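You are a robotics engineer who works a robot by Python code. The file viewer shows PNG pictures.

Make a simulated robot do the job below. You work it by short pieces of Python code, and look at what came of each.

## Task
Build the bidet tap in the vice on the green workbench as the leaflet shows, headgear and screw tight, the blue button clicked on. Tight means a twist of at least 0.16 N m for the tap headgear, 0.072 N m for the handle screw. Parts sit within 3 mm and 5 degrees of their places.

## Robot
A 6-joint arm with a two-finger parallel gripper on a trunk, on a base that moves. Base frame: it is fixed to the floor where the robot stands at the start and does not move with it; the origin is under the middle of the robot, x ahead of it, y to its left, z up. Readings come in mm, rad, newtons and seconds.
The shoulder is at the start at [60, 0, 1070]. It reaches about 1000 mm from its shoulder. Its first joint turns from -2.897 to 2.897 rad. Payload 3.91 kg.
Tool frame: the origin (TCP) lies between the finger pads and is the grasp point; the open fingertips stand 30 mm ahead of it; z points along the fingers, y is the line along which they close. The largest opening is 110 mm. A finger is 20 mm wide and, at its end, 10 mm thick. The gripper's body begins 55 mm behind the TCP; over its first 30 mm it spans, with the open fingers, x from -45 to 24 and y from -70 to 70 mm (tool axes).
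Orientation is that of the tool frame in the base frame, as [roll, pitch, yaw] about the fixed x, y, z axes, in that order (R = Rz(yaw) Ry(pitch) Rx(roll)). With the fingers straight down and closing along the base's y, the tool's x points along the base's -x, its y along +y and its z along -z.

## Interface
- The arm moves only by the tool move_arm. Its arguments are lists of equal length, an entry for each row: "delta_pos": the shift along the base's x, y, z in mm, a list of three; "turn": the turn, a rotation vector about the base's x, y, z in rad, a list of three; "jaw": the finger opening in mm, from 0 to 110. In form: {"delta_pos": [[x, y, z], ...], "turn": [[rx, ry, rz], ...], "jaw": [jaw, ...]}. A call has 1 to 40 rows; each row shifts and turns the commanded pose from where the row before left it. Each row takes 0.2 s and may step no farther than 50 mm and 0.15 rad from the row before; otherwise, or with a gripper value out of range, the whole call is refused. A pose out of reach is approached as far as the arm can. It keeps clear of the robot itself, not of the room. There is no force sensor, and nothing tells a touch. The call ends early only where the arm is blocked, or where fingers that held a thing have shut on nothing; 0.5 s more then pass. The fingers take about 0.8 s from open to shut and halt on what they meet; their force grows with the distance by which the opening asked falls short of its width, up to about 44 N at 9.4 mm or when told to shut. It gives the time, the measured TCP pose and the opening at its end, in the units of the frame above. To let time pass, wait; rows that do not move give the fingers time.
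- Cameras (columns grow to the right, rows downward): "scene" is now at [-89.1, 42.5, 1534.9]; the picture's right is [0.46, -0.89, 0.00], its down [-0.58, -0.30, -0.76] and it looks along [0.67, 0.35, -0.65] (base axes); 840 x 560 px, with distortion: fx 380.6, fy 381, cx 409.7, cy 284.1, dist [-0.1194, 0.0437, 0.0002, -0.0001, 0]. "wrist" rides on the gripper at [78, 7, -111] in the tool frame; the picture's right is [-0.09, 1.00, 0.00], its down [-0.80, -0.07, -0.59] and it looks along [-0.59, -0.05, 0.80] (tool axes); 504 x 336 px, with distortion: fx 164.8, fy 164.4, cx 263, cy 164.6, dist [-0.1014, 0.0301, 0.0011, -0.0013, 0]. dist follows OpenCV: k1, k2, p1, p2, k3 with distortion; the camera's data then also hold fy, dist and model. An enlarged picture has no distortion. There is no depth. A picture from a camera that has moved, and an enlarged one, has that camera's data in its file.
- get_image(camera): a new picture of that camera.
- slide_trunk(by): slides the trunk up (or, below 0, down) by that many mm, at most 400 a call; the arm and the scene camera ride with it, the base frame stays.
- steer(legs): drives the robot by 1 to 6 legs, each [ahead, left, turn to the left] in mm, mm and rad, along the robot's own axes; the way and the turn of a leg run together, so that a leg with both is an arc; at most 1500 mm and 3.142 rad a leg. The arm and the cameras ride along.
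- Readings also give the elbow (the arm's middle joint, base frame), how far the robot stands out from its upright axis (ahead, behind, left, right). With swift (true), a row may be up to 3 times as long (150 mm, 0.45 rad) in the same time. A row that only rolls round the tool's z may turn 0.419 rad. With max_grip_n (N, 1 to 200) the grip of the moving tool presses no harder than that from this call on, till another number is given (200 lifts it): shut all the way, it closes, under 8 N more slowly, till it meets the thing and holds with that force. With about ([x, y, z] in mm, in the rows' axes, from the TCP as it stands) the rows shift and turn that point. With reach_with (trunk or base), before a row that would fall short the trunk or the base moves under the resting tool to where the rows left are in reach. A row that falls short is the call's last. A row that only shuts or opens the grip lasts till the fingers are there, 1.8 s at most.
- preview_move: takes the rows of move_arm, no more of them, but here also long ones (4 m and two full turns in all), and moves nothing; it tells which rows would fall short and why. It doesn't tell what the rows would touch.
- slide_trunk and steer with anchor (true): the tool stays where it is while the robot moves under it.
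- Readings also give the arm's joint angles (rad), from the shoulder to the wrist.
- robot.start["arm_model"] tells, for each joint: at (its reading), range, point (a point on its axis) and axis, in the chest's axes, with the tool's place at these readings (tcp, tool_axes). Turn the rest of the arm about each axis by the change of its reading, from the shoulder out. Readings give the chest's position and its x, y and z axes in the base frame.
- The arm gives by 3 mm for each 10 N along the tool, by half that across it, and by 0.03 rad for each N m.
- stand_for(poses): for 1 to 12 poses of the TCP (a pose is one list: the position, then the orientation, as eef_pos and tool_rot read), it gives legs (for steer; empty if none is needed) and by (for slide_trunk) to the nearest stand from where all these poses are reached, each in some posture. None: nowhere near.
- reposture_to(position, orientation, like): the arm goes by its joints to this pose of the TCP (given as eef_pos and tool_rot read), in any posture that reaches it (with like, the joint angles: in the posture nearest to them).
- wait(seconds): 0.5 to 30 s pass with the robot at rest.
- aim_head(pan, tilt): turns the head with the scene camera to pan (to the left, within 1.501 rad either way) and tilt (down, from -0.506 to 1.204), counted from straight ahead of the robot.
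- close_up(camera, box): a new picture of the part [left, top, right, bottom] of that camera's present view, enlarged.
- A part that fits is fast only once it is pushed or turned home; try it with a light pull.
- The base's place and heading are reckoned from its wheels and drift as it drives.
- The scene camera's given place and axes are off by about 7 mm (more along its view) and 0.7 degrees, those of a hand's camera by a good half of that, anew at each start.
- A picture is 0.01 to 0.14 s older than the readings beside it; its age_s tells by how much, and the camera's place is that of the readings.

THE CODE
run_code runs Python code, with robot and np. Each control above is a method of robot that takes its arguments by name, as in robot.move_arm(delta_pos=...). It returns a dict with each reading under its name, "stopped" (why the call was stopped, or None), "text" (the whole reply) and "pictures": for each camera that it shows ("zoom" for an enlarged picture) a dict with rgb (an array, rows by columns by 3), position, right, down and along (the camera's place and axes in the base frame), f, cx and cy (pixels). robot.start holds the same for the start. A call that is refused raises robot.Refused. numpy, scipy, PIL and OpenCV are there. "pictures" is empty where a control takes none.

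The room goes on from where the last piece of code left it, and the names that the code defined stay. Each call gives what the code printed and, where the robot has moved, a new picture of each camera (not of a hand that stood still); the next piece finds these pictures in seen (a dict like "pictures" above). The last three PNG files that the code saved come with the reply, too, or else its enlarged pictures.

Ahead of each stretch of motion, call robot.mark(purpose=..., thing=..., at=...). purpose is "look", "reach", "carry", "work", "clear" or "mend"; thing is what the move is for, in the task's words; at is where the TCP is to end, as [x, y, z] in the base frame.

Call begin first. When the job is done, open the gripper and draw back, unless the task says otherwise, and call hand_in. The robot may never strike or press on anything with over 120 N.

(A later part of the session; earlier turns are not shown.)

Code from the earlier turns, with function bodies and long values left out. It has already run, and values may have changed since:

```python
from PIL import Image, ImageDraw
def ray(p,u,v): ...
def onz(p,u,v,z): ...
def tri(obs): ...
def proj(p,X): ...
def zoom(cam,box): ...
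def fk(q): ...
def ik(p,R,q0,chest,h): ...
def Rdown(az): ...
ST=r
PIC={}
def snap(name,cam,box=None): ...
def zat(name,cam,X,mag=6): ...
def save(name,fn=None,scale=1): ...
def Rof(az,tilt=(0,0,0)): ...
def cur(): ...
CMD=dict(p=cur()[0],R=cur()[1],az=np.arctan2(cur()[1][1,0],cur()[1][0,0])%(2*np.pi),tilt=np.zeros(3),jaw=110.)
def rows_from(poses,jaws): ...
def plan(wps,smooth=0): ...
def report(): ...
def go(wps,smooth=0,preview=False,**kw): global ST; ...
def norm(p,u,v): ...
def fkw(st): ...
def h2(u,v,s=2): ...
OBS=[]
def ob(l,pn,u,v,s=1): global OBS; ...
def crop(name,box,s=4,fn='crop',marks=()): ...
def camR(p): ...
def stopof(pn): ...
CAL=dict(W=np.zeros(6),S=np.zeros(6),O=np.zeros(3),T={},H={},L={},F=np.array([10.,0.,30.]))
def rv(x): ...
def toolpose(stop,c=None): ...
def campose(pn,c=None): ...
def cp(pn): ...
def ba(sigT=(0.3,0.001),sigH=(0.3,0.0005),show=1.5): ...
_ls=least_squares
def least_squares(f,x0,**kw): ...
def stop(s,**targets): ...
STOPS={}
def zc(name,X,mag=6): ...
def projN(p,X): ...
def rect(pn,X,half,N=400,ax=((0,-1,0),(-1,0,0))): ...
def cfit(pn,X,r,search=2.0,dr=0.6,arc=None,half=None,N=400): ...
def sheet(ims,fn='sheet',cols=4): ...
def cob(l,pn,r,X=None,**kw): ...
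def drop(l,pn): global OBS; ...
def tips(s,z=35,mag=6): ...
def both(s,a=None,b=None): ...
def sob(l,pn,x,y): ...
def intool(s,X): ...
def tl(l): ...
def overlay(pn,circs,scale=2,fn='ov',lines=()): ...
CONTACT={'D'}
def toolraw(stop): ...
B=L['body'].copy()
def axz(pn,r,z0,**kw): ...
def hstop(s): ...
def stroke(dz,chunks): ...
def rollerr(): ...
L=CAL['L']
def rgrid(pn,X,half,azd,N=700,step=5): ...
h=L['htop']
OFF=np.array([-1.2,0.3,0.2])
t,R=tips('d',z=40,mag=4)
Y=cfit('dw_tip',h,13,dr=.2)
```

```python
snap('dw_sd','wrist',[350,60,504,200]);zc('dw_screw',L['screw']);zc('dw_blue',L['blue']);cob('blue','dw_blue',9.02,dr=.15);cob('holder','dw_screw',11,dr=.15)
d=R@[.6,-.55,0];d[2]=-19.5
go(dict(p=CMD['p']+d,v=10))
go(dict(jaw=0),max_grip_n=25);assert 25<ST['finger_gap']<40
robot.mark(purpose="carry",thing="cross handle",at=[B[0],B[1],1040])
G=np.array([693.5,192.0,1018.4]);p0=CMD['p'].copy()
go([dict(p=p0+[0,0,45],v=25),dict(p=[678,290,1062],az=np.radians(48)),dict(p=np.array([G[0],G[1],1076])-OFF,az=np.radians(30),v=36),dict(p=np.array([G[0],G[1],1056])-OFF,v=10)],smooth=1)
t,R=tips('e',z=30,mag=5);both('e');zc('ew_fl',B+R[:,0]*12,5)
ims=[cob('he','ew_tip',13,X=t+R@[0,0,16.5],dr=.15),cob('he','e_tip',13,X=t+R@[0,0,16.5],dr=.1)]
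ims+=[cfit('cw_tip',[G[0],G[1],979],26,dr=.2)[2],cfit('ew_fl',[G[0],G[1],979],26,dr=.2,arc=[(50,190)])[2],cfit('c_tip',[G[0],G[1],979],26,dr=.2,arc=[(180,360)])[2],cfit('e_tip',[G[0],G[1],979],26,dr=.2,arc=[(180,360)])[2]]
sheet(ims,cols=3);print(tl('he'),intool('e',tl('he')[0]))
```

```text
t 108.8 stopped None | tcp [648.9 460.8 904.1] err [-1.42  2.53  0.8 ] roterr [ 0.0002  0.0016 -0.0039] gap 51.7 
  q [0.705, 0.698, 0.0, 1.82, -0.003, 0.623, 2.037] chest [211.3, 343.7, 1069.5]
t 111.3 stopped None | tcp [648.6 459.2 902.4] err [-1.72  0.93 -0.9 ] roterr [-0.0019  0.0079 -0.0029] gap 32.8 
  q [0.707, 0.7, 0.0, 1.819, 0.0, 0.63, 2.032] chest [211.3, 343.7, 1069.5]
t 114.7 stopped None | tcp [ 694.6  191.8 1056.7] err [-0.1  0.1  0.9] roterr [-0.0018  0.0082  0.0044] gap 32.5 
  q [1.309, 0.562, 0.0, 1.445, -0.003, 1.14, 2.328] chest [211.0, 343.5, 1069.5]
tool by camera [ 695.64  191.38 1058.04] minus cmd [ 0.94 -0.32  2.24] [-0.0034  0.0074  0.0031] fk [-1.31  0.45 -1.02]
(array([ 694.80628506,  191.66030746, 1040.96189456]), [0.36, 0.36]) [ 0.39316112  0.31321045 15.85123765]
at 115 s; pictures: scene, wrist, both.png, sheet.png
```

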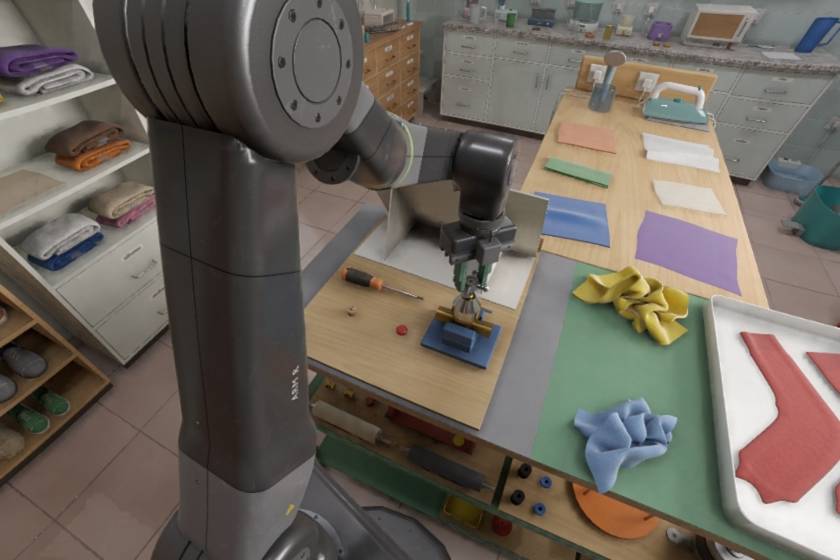

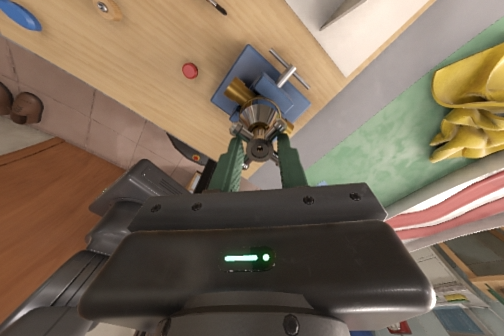

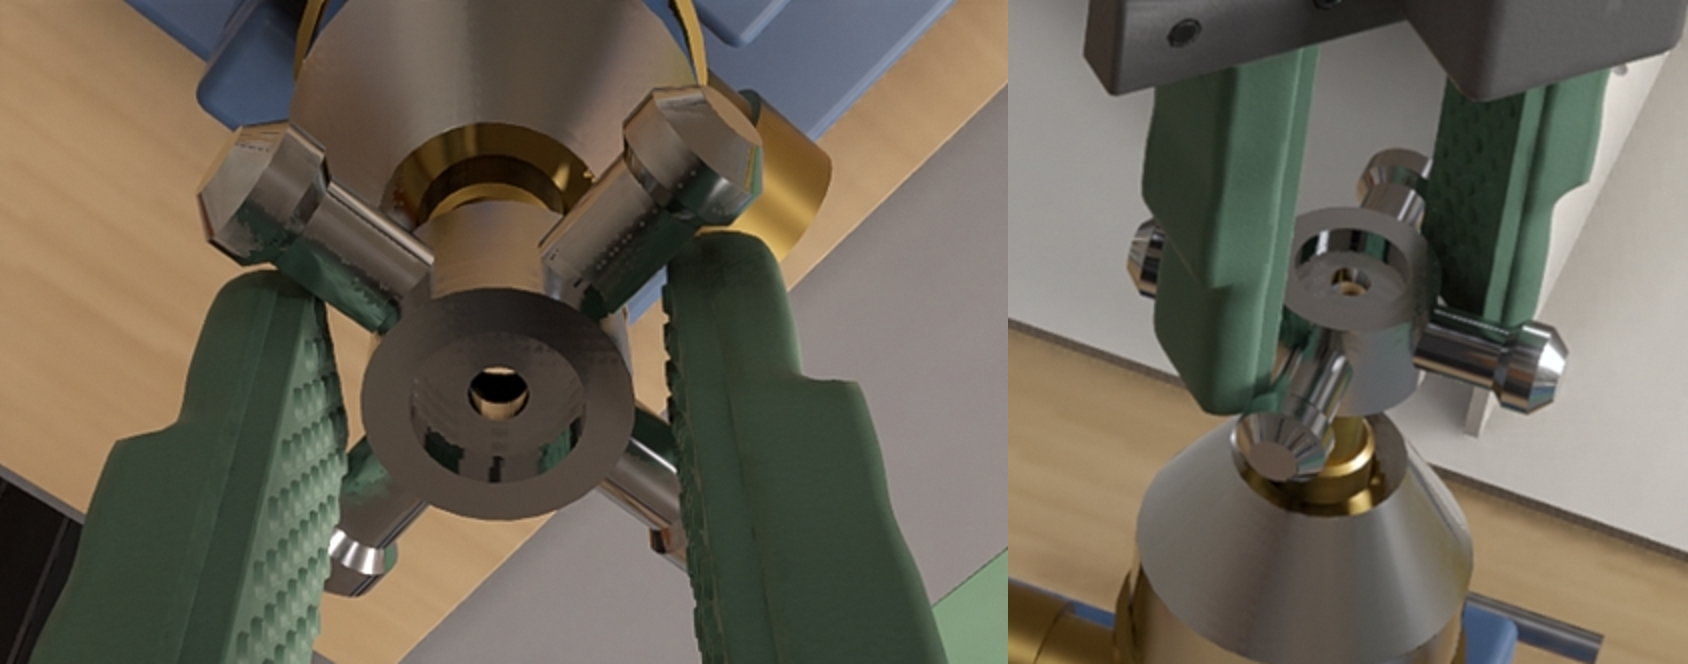

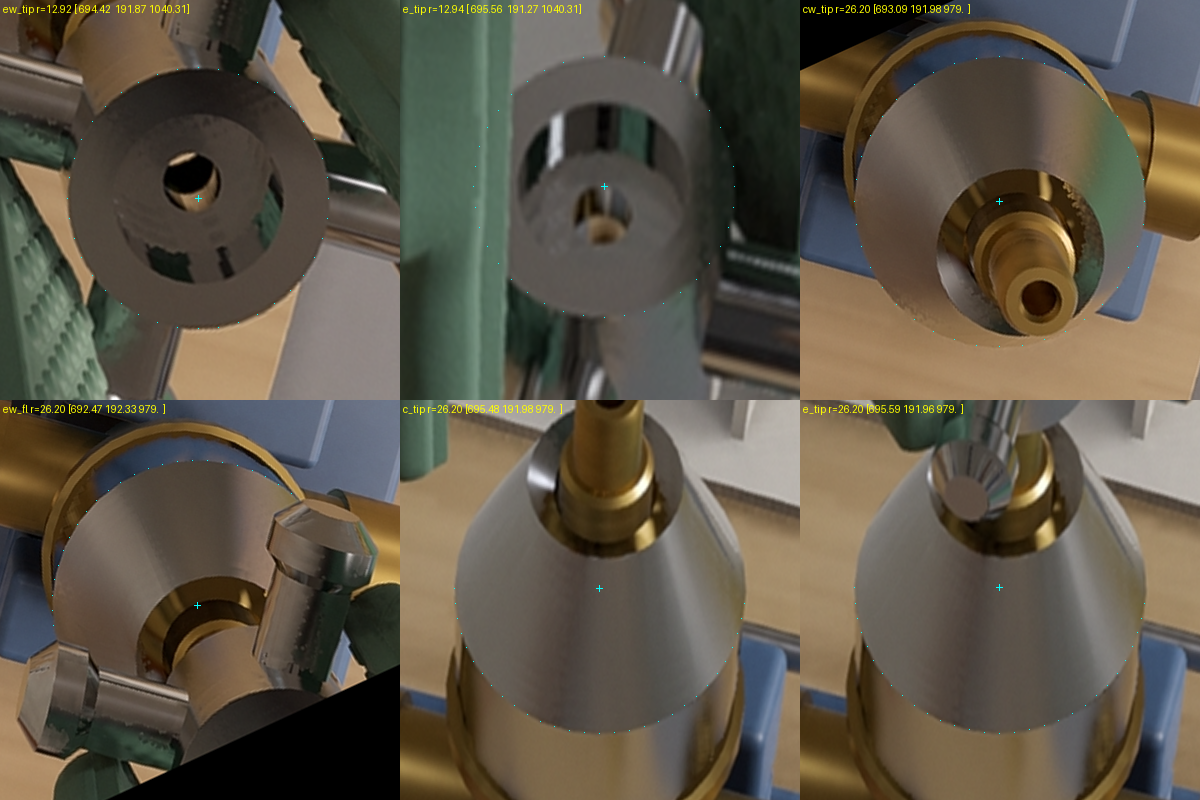

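```python
def local(s,fixed=None,sigT=(.7,.002),sigH=(.3,.0005),quiet=False):
    O=[o for o in OBS if stopof(o[1])==s]
    new=[l for l in sorted({o[0] for o in O}) if l[0]!='F' and all(stopof(o[1])==s for o in OBS if o[0]==l) and len({PIC[o[1]]['cam'] for o in O if o[0]==l})>1]
    O=[o for o in O if o[0][0]=='F' or o[0] in new or o[0] in CAL['L']];sc6=np.array([1,1,1,1e-3,1e-3,1e-3])
    x0=np.concatenate([np.zeros(12)]+[tl(l)[0] for l in new])
    def res(x):
        CAL['T'][s]=x[:6]*sc6;CAL['H'][s]=x[6:12]*sc6
        for i,l in enumerate(new): CAL['L'][l]=x[12+3*i:15+3*i].copy()
        t,R=toolpose(s);out=[];F=CAL['F']
        for l,pn,u,v in O:
            X=t+R@[(1 if l[1]=='+' else -1)*F[0],(1 if l[2]=='+' else -1)*(PIC[pn]['gap']/2+F[1]),F[2]] if l[0]=='F' else (t+R@CAL['L'][l] if l.startswith('T:') else CAL['L'][l])
            out+=list((projN(cp(pn),X)[0]-[u,v])/.7)
        return np.concatenate([out,x[:3]/sigT[0],x[3:6]*1e-3/sigT[1],x[6:9]/sigH[0],x[9:12]*1e-3/sigH[1]])
    r_=_ls(res,x0,method='lm');res(r_.x)
    if not quiet: print('local',s,'cost',round(r_.cost,2),{l:CAL['L'][l].round(2) for l in new},'tool-cmd',(toolpose(s)[0]-STOPS[s][0]['p']).round(2))
    return toolpose(s)
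X=[G[0]+.3,G[1],980.5]
cob('sh','cw_tip',26.05,X=X,dr=.05);cob('sh','c_tip',26.05,X=X,dr=.05,arc=[(180,360)]);cob('sh','ew_fl',26.05,X=X,dr=.05,arc=[(50,190)]);cob('sh','e_tip',26.05,X=X,dr=.05,arc=[(180,360)])
zc('ew_red',L['red']);cob('red','ew_red',9.05,dr=.1);zc('e_red',L['red']);cob('red','e_red',9.05,dr=.1)
for l in ('sa','sb','sZ','jIt','jH','jHt','gN'): OBS=[o for o in OBS if o[0]!=l]
import time;t0=time.time();ba(sigT=(.6,.0015));print(time.time()-t0);L=CAL['L'];t,R=toolpose('e')
print(L['he']-L['gS'],intool('e',L['he']),t-CMD['p'],R[:,2])
sheet([rgrid('ew_tip',L['he']-[0,0,8.4],40,-15)])
```

```text
cost 52.9 nobs 122
W [ 2.0772  3.2732  0.648   0.0016 -0.0071  0.0052] +- [0.2304 0.1601 0.3624 0.0009 0.0013 0.0009]
S [-2.1253 -0.3969 19.2176 -0.0041 -0.0019 -0.0015] O [-5.944 -8.438 -0.007] F [ 9.66  0.8  29.9 ]
  blue [658.82 531.17 879.78] +- [0.31 0.36 0.54]
  body [693.39 191.88 959.13] +- [0.23 0.2  0.43]
  gS [ 693.24  192.37 1018.58] +- [0.32 0.27 0.54]
  gtop [741.78 468.5  932.74] +- [0.29 0.31 0.48]
  he [ 694.63  191.61 1040.97] +- [0.35 0.29 0.54]
  holder [721.88 432.48 882.7 ] +- [0.27 0.28 0.5 ]
  htop [649.47 458.1  886.75] +- [0.27 0.29 0.49]
  jdisc [577.99 169.58 875.97] +- [0.48 0.36 0.82]
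  jdisc2 [579.74 188.51 876.19] +- [0.31 0.28 0.56]
  jtop [578.68 169.78 900.68] +- [0.46 0.32 0.67]
  jtop2 [579.97 188.5  901.63] +- [0.31 0.29 0.55]
  red [690.67 316.72 880.17] +- [0.23 0.22 0.47]
  sc [ 693.34  192.34 1002.28] +- [0.34 0.29 0.59]
  screw [722.24 432.37 886.27] +- [0.31 0.32 0.55]
  sh [693.28 192.31 981.25] +- [0.29 0.26 0.54]
  stop [629.44 353.75 911.89] +- [0.23 0.23 0.44]
  res ('F-+', 'E_tip') [-0.3 -1.5]
5.187864303588867
[ 1.38965725 -0.75908353 22.39288531] [ 0.38327047  0.01199411 16.11771244] [-0.35370945 -0.26492973  1.28826388] [-0.00331715 -0.00036331 -0.99999443]
at 115 s; pictures: sheet.png
```

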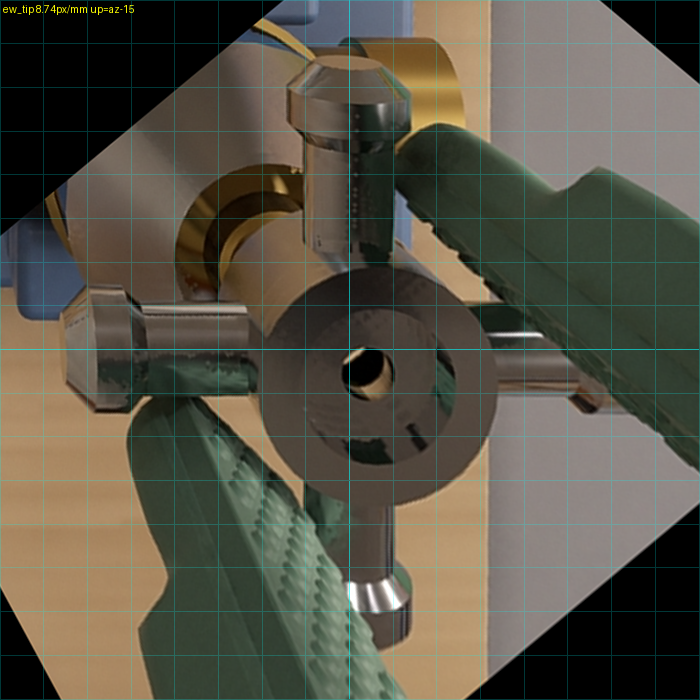

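```python
G=L['gS'].copy()
p0=CMD['p']+[-1.1,.6,0]
go([dict(p=p0+[0,0,-2.5],n=2),dict(p=p0+[0,0,-15],v=3.5)])
def hst(s):
    CONTACT.add(s);t,R=tips(s,z=30,mag=5);zc(s+'w_fl',B+R[:,0]*12,5);zc(s+'w_red',L['red'])
    cob('red',s+'w_red',9.05,dr=.1,search=3);cob('sh',s+'w_fl',26.05,dr=.05,arc=[(70,170)]);cob('sh',s+'_tip',26.05,dr=.05,arc=[(180,360)])
    ims=[cob('h'+s,s+'w_tip',13,X=t+R@[0,0,16.1],dr=.15),cob('h'+s,s+'_tip',13,X=t+R@[0,0,16.1],dr=.1)]
    local(s);print('hub top - spindle top',(CAL['L']['h'+s]-G).round(2),'in tool',intool(s,CAL['L']['h'+s]).round(2));both(s);sheet(ims)
hst('f')
```

```text
t 116.3 stopped None | tcp [ 691.9  192.7 1042. ] err [-1.7  0.4  1.2] roterr [0.001  0.0075 0.0034] gap 32.5 
  q [1.307, 0.578, 0.0, 1.47, -0.003, 1.098, 2.33] chest [211.1, 343.4, 1069.5]
tool by camera [ 692.91  192.73 1042.36] minus cmd [-0.69  0.43  1.56] [-0.0003  0.0049  0.003 ] fk [ 0.08  0.48 -0.76]
local f cost 0.26 {'hf': array([ 693.12,  192.8 , 1025.64])} tool-cmd [-0.48  0.42  1.43]
hub top - spindle top [-0.12  0.43  7.06] in tool [ 0.1  -0.04 16.59]
at 116 s; pictures: scene, wrist, both.png, sheet.png
```

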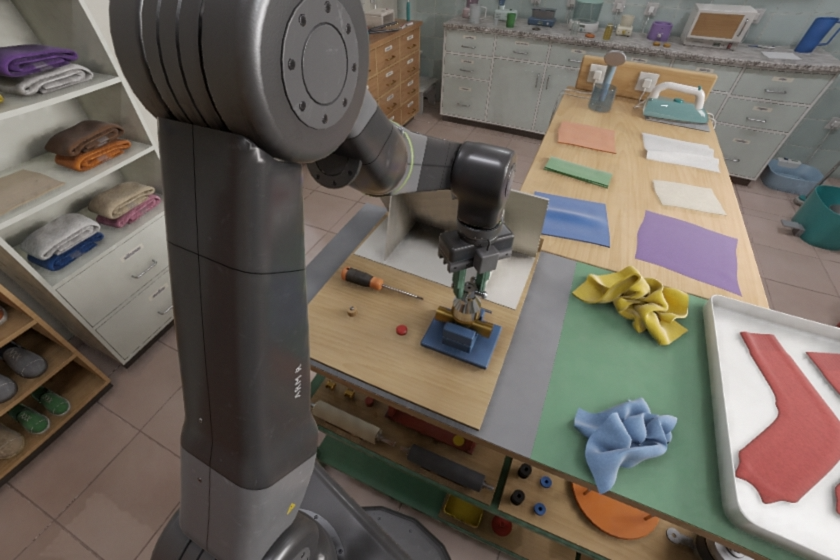

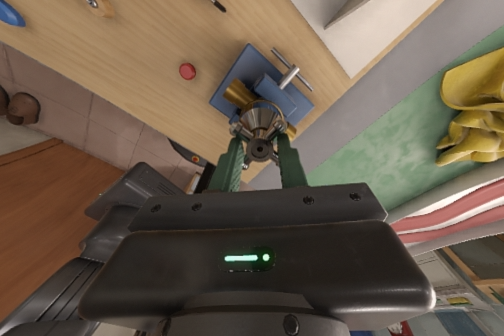

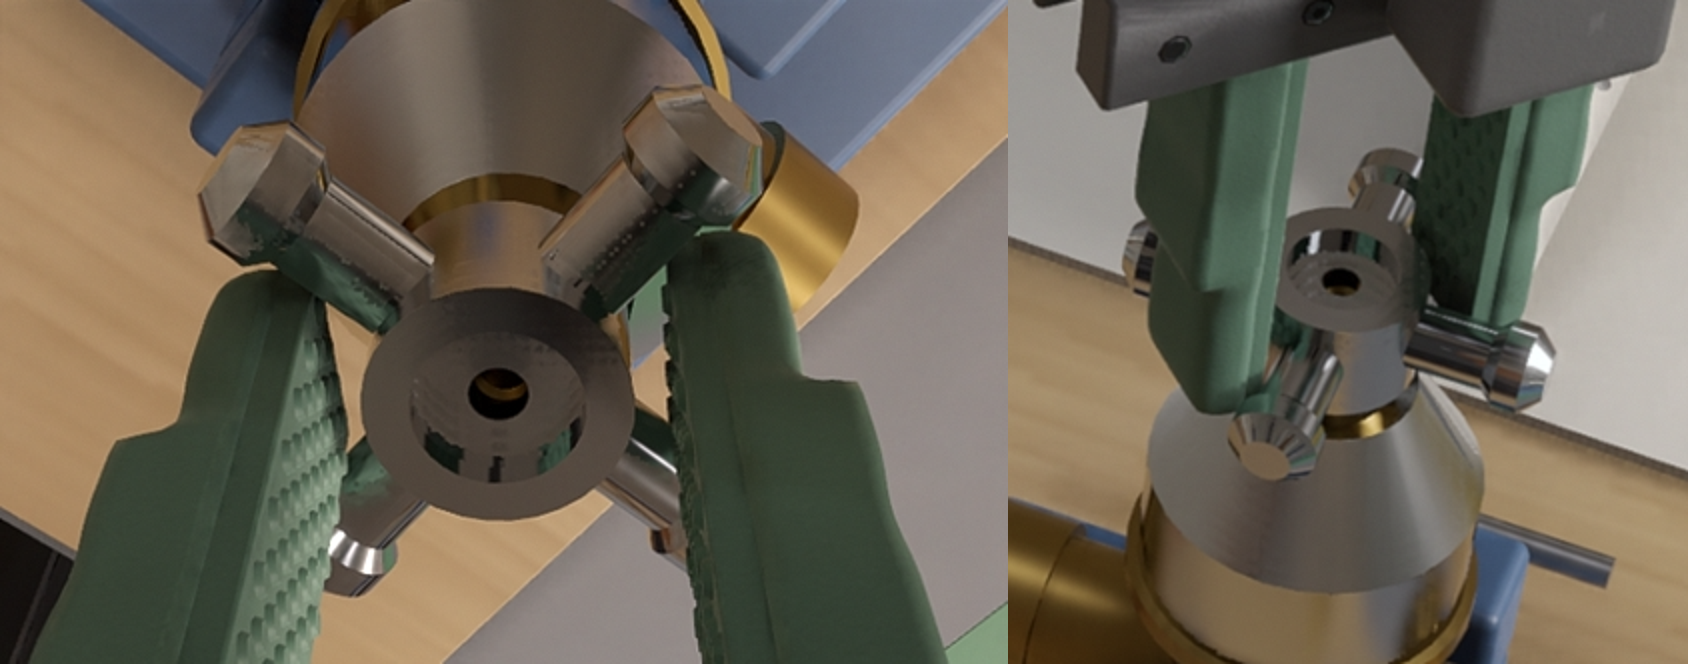

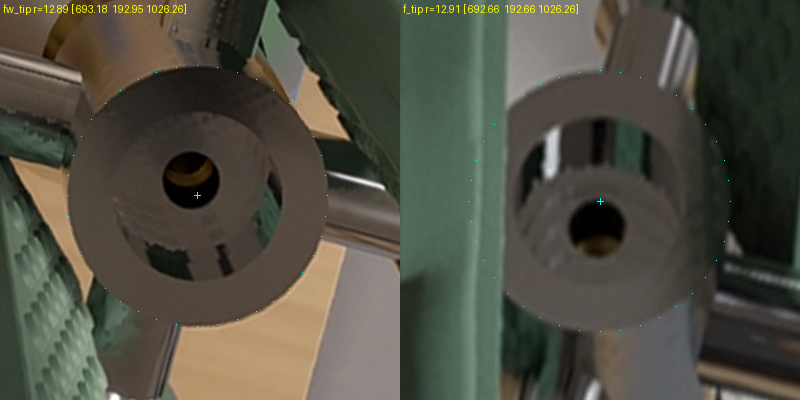

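```python
robot.mark(purpose="work",thing="cross handle",at=[G[0],G[1],1040])
go(dict(p=CMD['p']+[0,-.3,-6.5],n=4))
hst('g')
```

```text
t 117.4 stopped None | tcp [ 691.8  192.9 1039.9] err [-1.8  0.9  5.6] roterr [0.0002 0.0048 0.0034] gap 32.5 
  q [1.311, 0.583, 0.0, 1.47, -0.002, 1.093, 2.325] chest [209.8, 343.5, 1069.6]
tool by camera [ 692.21  192.78 1042.35] minus cmd [-1.39  0.78  8.05] [-0.0003  0.0033  0.0035] fk [-0.4  -1.31 -2.58]
local g cost 1.86 {'hg': array([ 692.87,  192.49, 1024.58])} tool-cmd [-0.44  0.55  7.41]
hub top - spindle top [-0.37  0.12  6.  ] in tool [-0.23 -0.09 17.13]
at 117 s; pictures: scene, wrist, both.png, sheet.png
```

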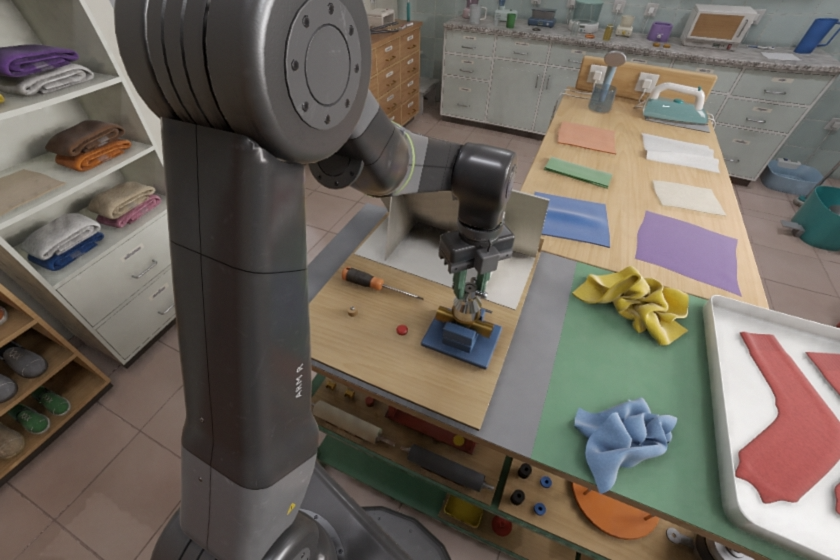

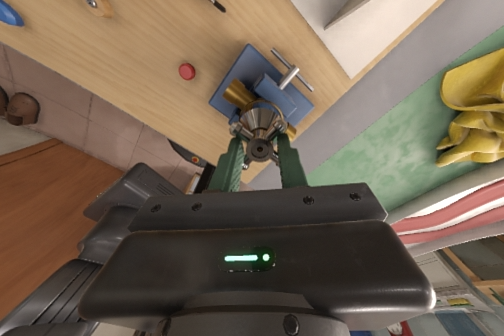

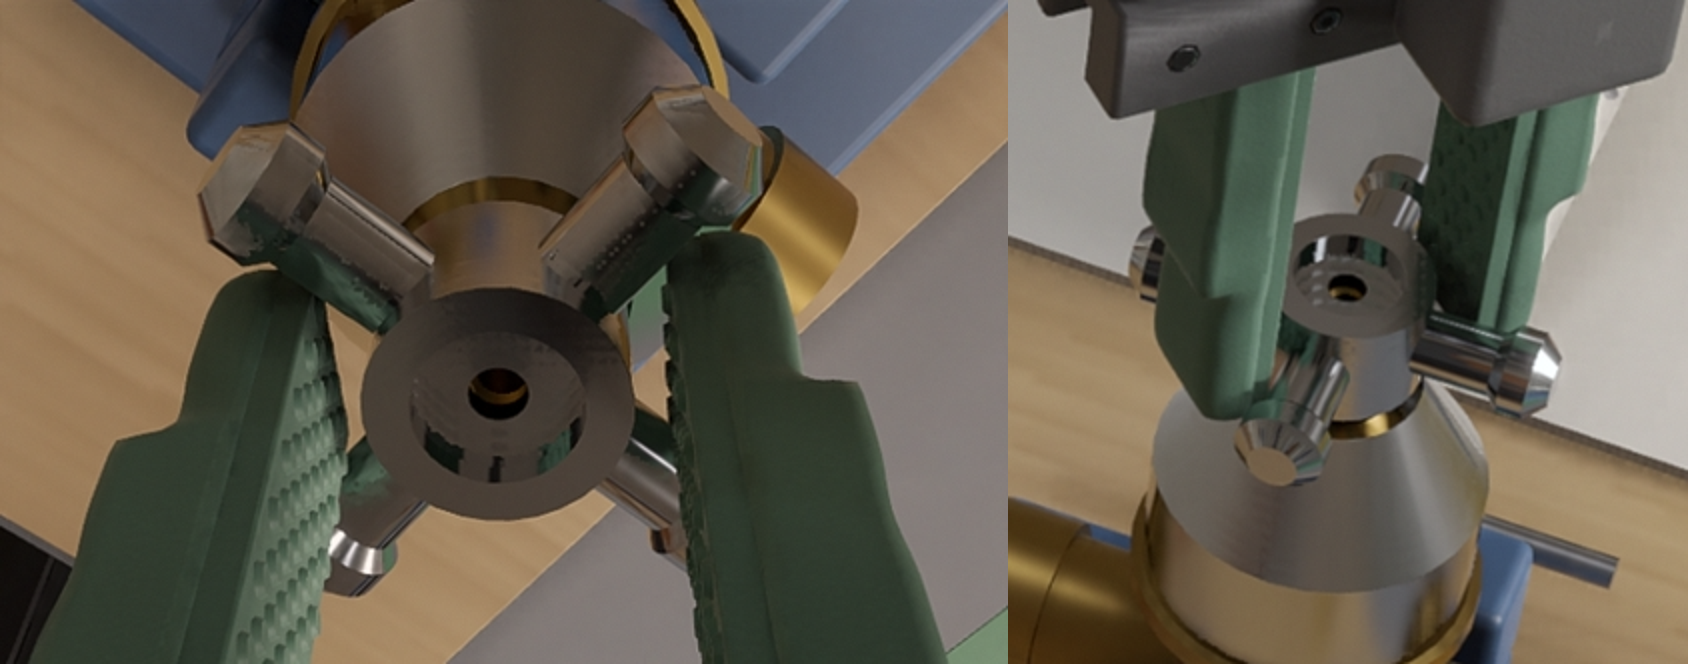

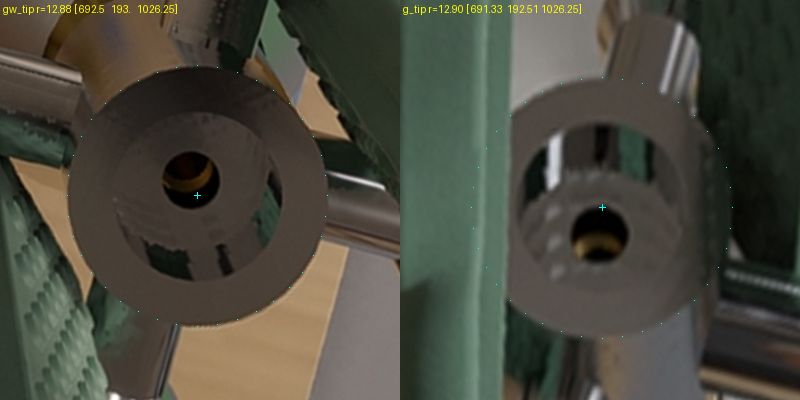

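```python
go(dict(p=CMD['p']+[0,0,7.0],n=3))
hst('h')
```

```text
t 118.4 stopped None | tcp [ 692.7  191.1 1041.2] err [-0.9 -0.9 -0.1] roterr [-0.0004  0.0079  0.0044] gap 32.5 
  q [1.311, 0.579, 0.0, 1.468, -0.002, 1.1, 2.327] chest [210.6, 342.6, 1069.9]
tool by camera [ 692.87  192.08 1042.66] minus cmd [-0.73  0.08  1.36] [-0.0005  0.0076  0.0018] fk [-0.79 -1.47 -0.59]
local h cost 0.44 {'hh': array([ 692.94,  191.97, 1025.36])} tool-cmd [-0.31  0.02  1.15]
hub top - spindle top [-0.3  -0.4   6.78] in tool [-0.22 -0.09 17.09]
at 118 s; pictures: scene, wrist, both.png, sheet.png
```

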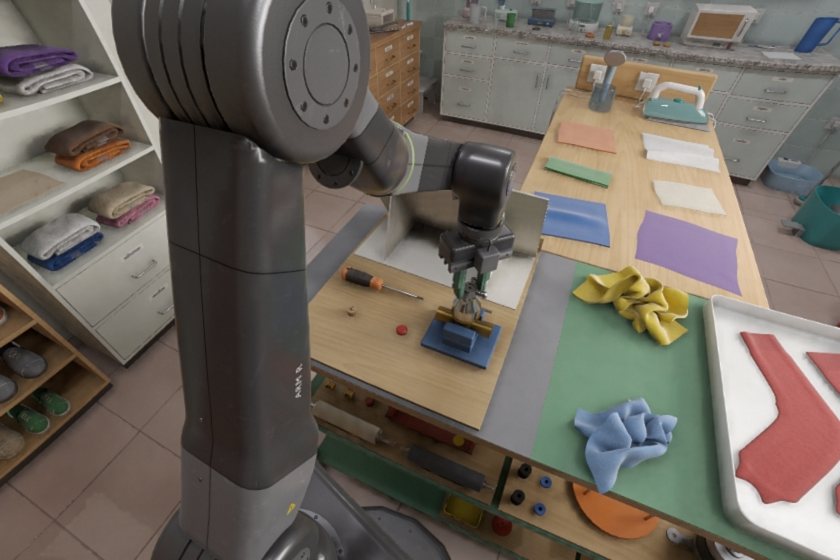

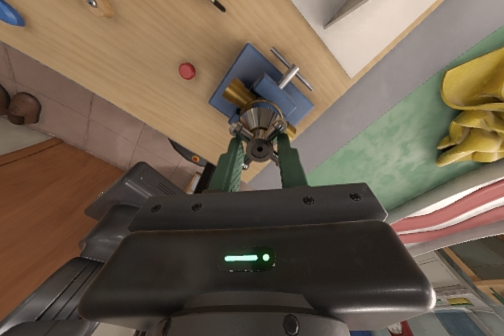

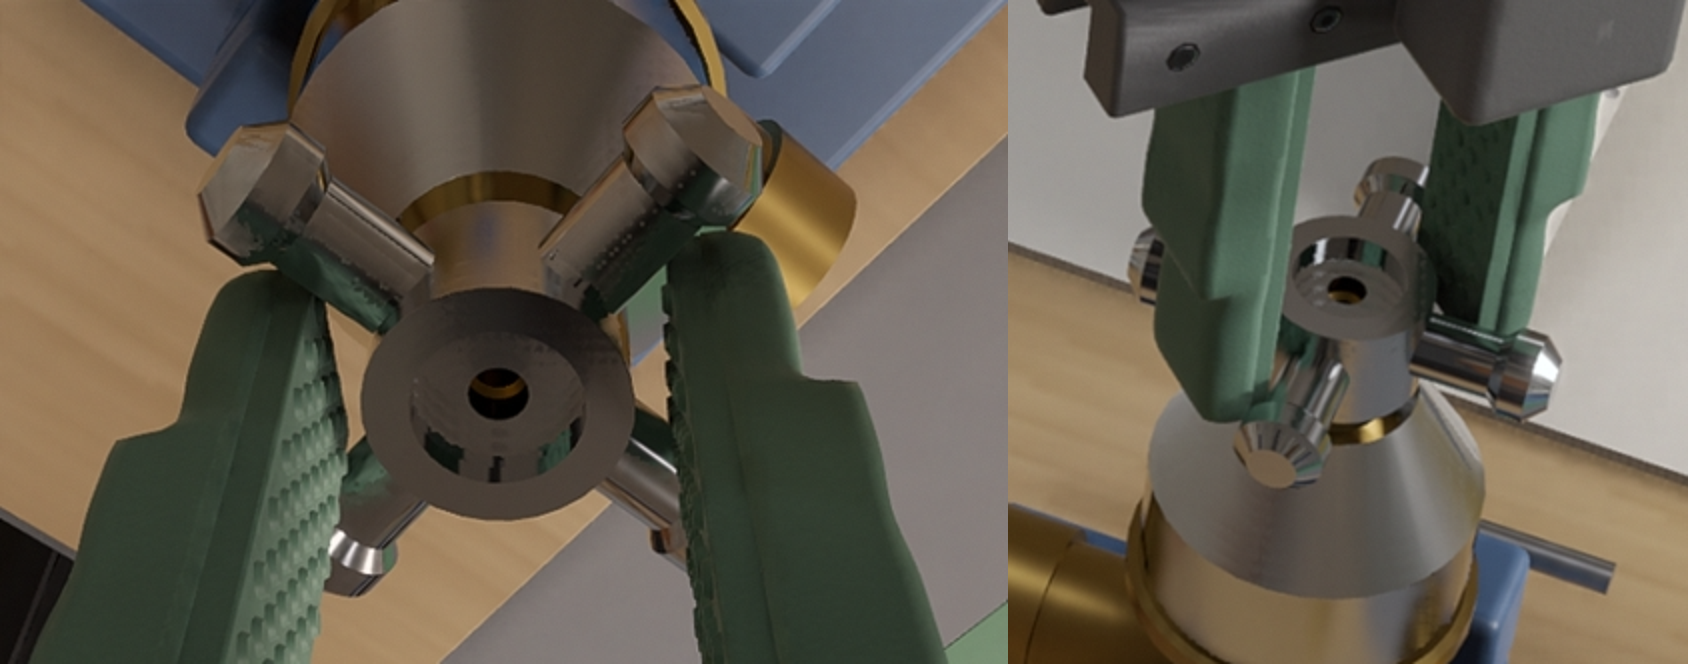

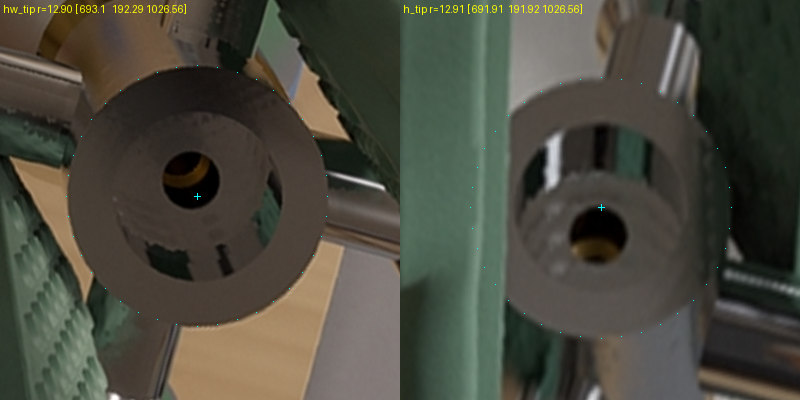

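```python
go(dict(p=CMD['p']+[.2,.25,-5],n=2))
robot.mark(purpose="clear",thing="cross handle",at=[G[0],G[1],1072])
go([dict(p=CMD['p']+[0,0,3],n=2),dict(jaw=50,n=3),dict(p=CMD['p']+[0,0,36],v=18)])
t,R=tips('i',z=48,mag=5);both('i');zc('iw_red',L['red']);zc('iw_hub',G+[0,0,7]);zc('iw_fl',B+R[:,0]*12,5);zc('i_red',L['red'])
cob('red','iw_red',9.05,dr=.1,search=3);cob('red','i_red',9.05,dr=.1);cob('sh','iw_fl',26.05,dr=.05,arc=[(85,155)]);cob('sh','i_tip',26.05,dr=.05,arc=[(180,360)])
ims=[cob('hub','iw_hub',13,X=G+[0,0,7],dr=.15),cob('hub','i_tip',13,X=G+[0,0,7],dr=.1),cob('hole','iw_hub',2.9,X=G+[0,0,2.5],dr=.2,search=1.2),cob('hole','i_tip',2.9,X=G+[0,0,2.5],dr=.2,search=1.2)]
for pn in ('Kw_screw','dw_screw','Hw_screw','Yw_screw'): ims.append(cob('screwtop',pn,3.6,X=L['screw']+[0,0,.2],dr=.2,search=1.0))
sheet(ims);local('i');print(G,tl('screwtop'))
sheet([rgrid('iw_tip',L['hub']-[0,0,8.4],40,-15),Image.fromarray(PIC['dw_screw']['rgb']).resize((1008,664),Image.BICUBIC)],fn='s2')
```

```text
t 118.9 stopped None | tcp [ 693.2  192.1 1040.7] err [-0.6  -0.15  4.4 ] roterr [0.0002 0.0048 0.0024] gap 32.5 
  q [1.309, 0.581, 0.0, 1.47, -0.003, 1.094, 2.328] chest [210.2, 342.7, 1070.3]
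t 121.0 stopped None | tcp [ 691.7  191.7 1073.5] err [-2.1  -0.55  1.2 ] roterr [-0.      0.0092  0.0044] gap 49.4 
  q [1.311, 0.538, 0.0, 1.429, -0.003, 1.18, 2.327] chest [210.4, 342.6, 1070.1]
tool by camera [ 693.17  192.86 1074.84] minus cmd [-0.63  0.61  2.54] [-0.0002  0.0075  0.0012] fk [-1.53 -2.36 -0.42]
local i cost 1.79 {'hole': array([ 693.67,  192.18, 1021.66]), 'hub': array([ 693.7 ,  192.16, 1024.44])} tool-cmd [-1.32 -0.13  1.37]
[ 693.24089791  192.36989516 1018.57656959] (array([722.20464215, 432.30455449, 885.94987864]), [0.26, 0.23, 0.65, 1.03])
at 121 s; pictures: scene, wrist, both.png, sheet.png
```

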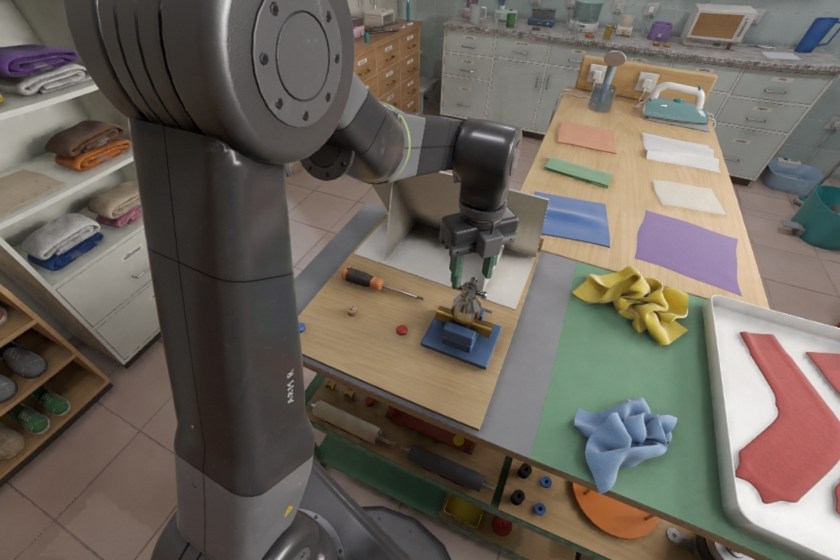

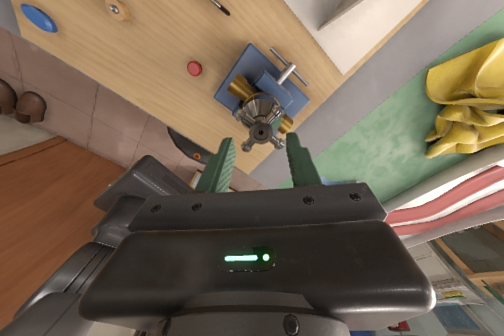

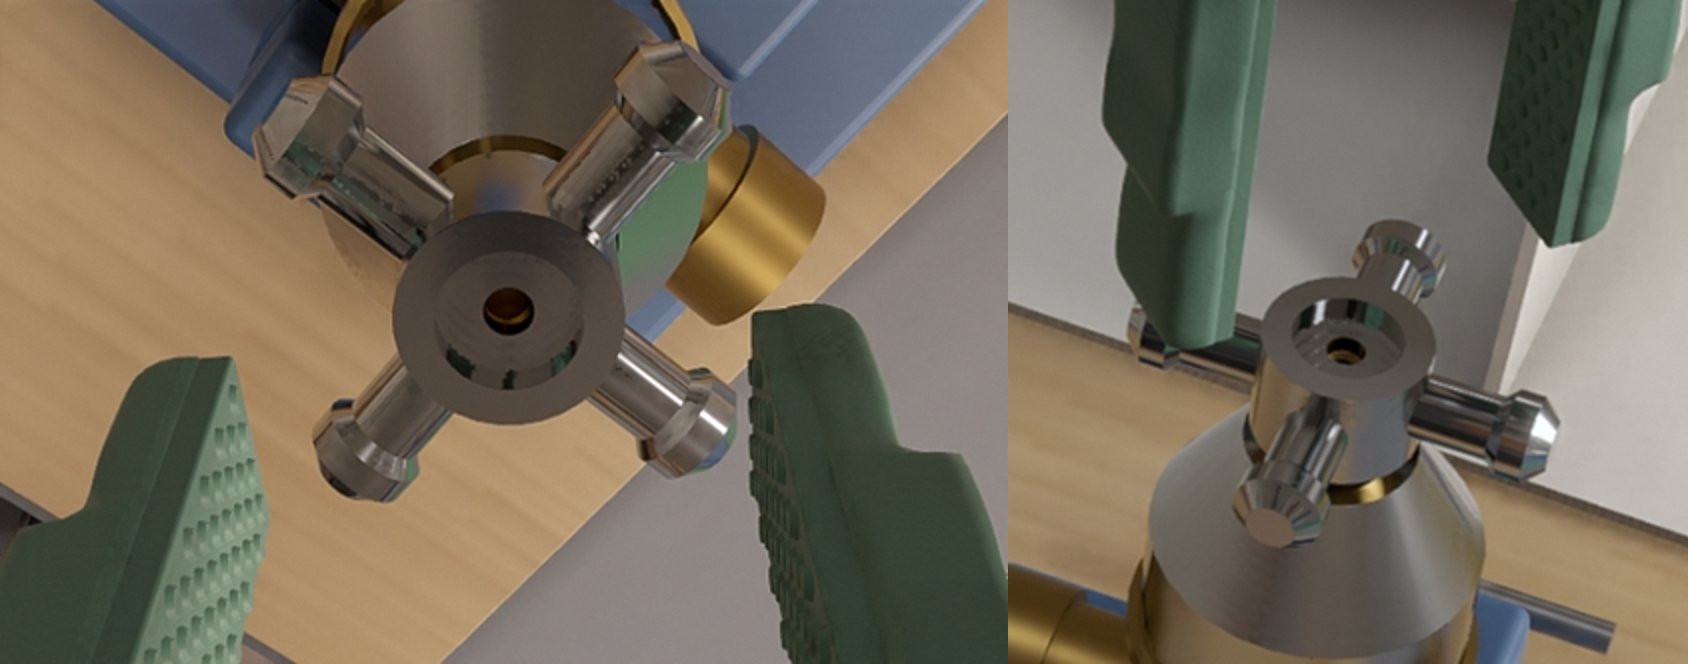

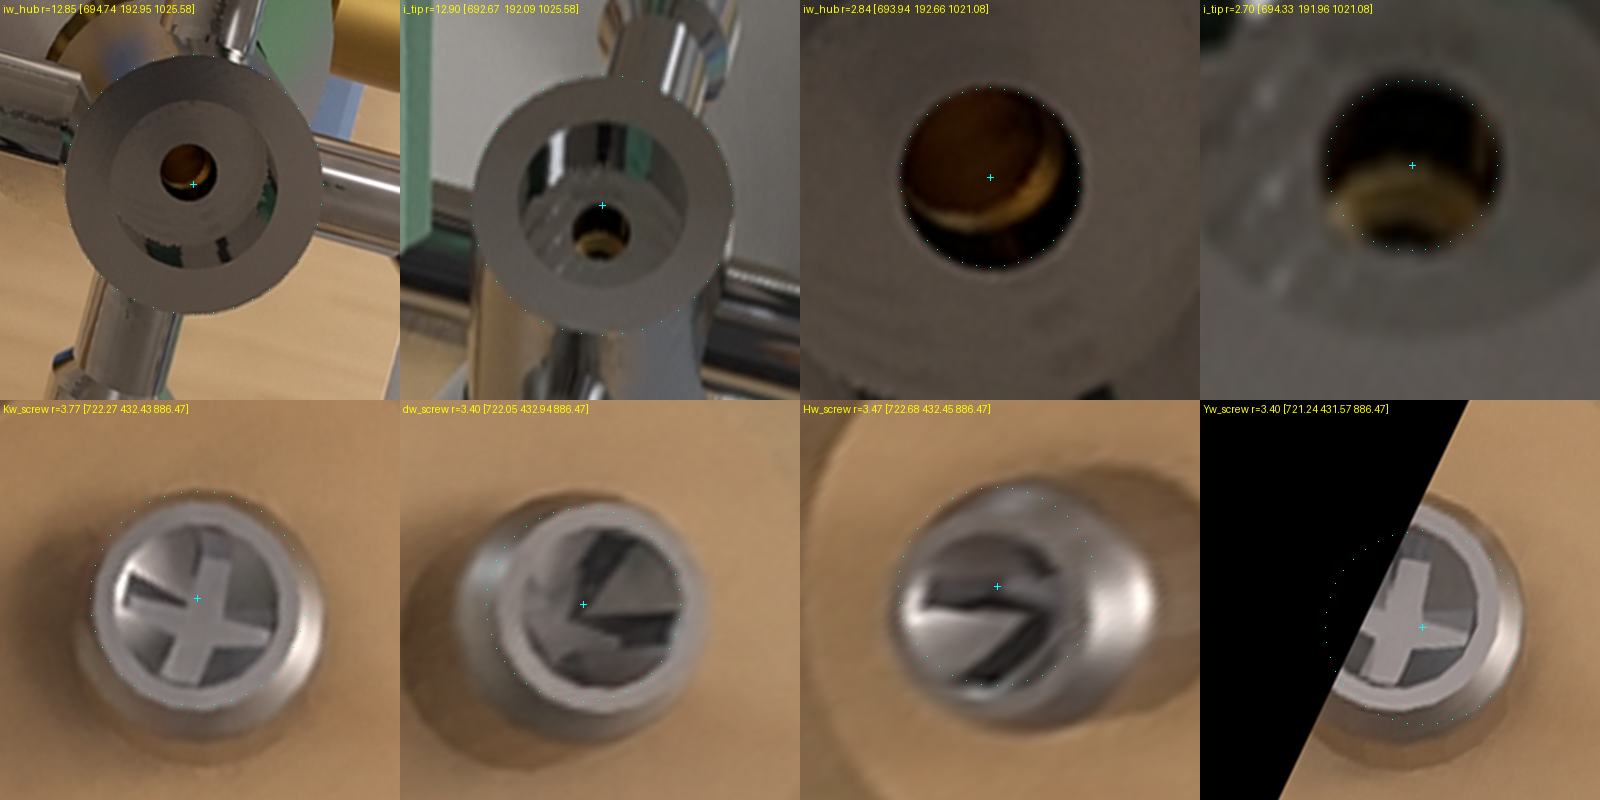

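```python
for pn in ('Hw_screw','Yw_screw'): drop('screwtop',pn)
for pn in ('Kw_screw','dw_screw'): cob('screwtop',pn,3.55,X=[721.9,432.45,887],dr=.05,search=.5)
print(tl('screwtop'));Hd=L['holder'].copy();OFF=np.array([-.9,0.,.8])
robot.mark(purpose="reach",thing="handle screw",at=[Hd[0],Hd[1],913])
go([dict(p=[700,245,1066],az=np.radians(65),jaw=26),dict(p=np.array([Hd[0],Hd[1]-2,960])-OFF,az=np.radians(195)),dict(p=np.array([Hd[0],Hd[1],923])-OFF,az=np.radians(205),v=13)],smooth=1)
t,R=tips('j',z=35);both('j');zc('jw_blue',L['blue']);zc('j_blue',L['blue'])
ims=[cob('holder','jw_tip',11,dr=.1),cob('holder','j_tip',11,dr=.1),cob('screwtop','jw_tip',3.55,X=[721.9,432.45,887],dr=.05,search=1.2),cob('blue','jw_blue',9.02,dr=.1)];cob('blue','j_blue',9.02,dr=.1)
sheet(ims);local('j');print(intool('j',Hd))
```

```text
(array([721.9169952 , 432.45652518, 886.66147277]), [0.04, 0.04])
t 126.5 stopped None | tcp [722.4 433.  923.5] err [-0.38  0.52  1.3 ] roterr [-0.0037 -0.0028  0.0013] gap 25.5 
  q [0.805, 0.749, 0.0, 1.607, -0.005, 0.78, -0.22] chest [210.2, 343.9, 1069.5]
tool by camera [721.08 431.4  923.18] minus cmd [-1.7  -1.08  0.98] [-0.0033 -0.0035  0.0046] fk [0.19 1.18 0.03]
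local j cost 2.2 {} tool-cmd [-0.88  0.22  1.22]
[ 0.16238317 -0.08924732 40.720925  ]
at 127 s; pictures: scene, wrist, both.png, sheet.png
```

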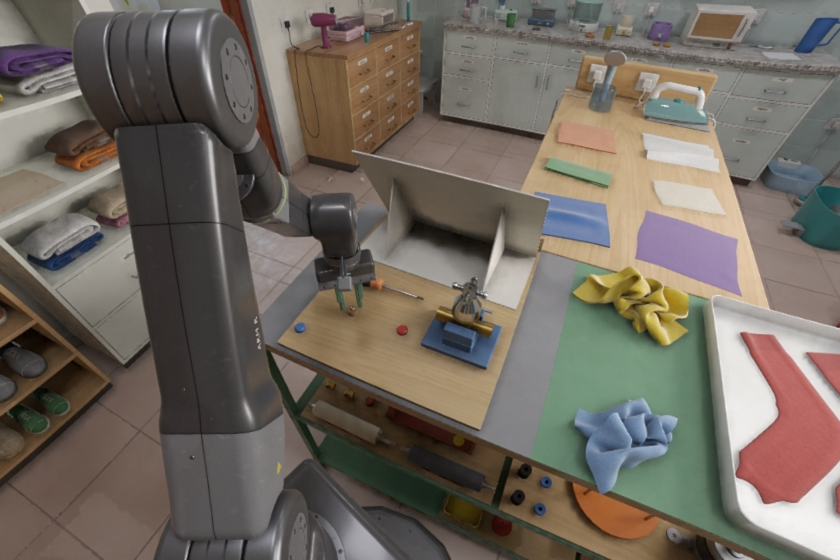

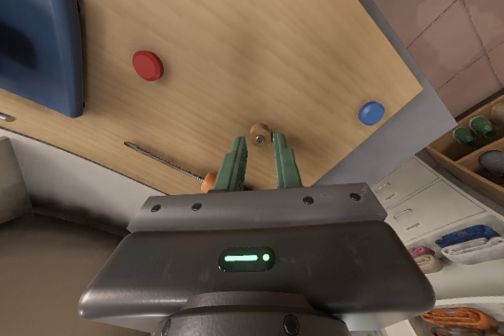

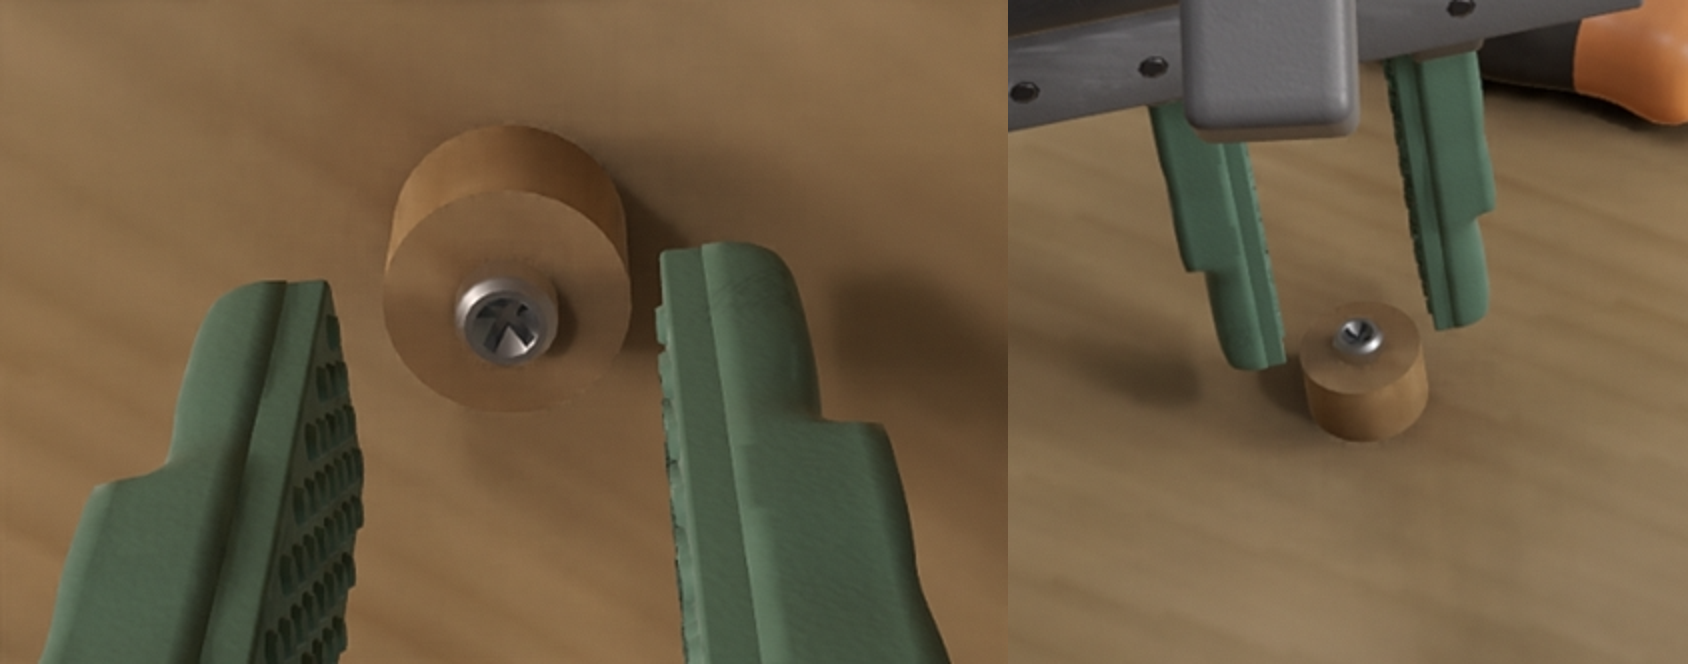

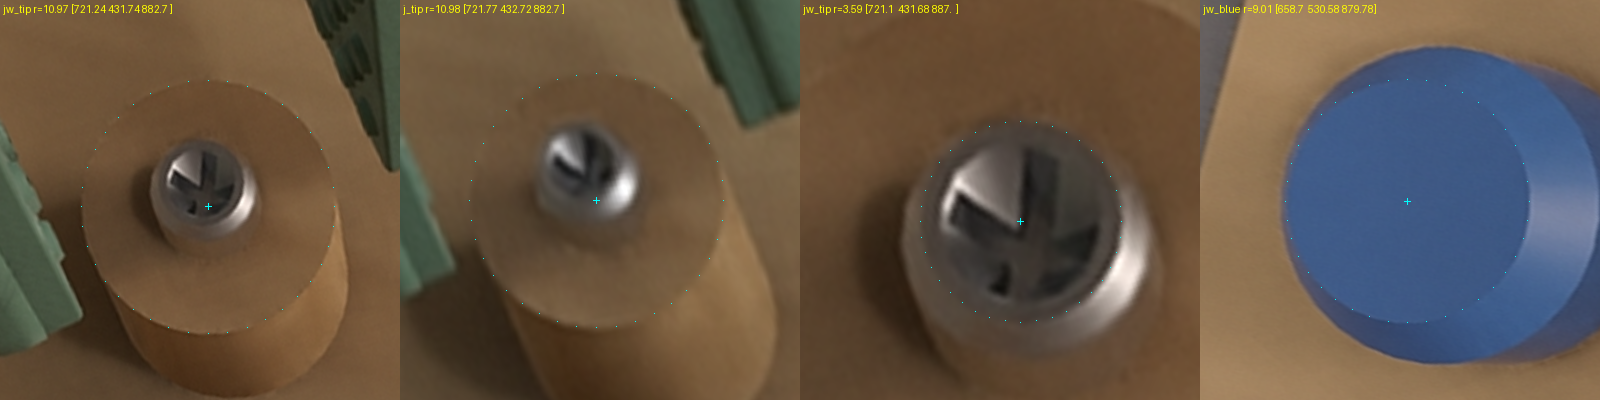

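```python
sob('F++','j_tip',1285,363);sob('F+-','j_tip',1435,330);ob('F+-','jw_tip',327,280,2);ob('F++','jw_tip',661,251,2)
zc('jw_red',L['red']);cob('red','jw_red',9.05,dr=.1)
t,R=local('j');e=intool('j',Hd);print(e)
d=R@[e[0],e[1],0];d[2]=-(e[2]-30.2)
go(dict(p=CMD['p']+d,jaw=17,n=4))
t,R=tips('k',z=30);both('k');zc('kw_blue',L['blue']);zc('kw_red',L['red'])
ims=[cob('holder','kw_tip',11,dr=.1),cob('holder','k_tip',11,dr=.1),cob('blue','kw_blue',9.02,dr=.1),cob('red','kw_red',9.05,dr=.1)]
sheet(ims);local('k');print(intool('k',Hd))
```

```text
local j cost 3.86 {} tool-cmd [-0.89  0.23  1.33]
[ 0.13928203 -0.0819795  40.82950539]
t 127.5 stopped None | tcp [721.3 433.7 912.1] err [-1.39  1.36  0.53] roterr [-0.0019  0.0002  0.0003] gap 16.7 
  q [0.806, 0.77, 0.0, 1.611, -0.005, 0.761, -0.222] chest [210.2, 343.9, 1069.5]
tool by camera [721.28 431.2  913.32] minus cmd [-1.41 -1.14  1.75] [-0.0029  0.0014  0.0027] fk [-1.22  0.63 -0.97]
local k cost 2.75 {} tool-cmd [-1.39 -0.24  2.  ]
[-0.72961927  0.14557422 30.86836328]
at 128 s; pictures: scene, wrist, both.png, sheet.png
```

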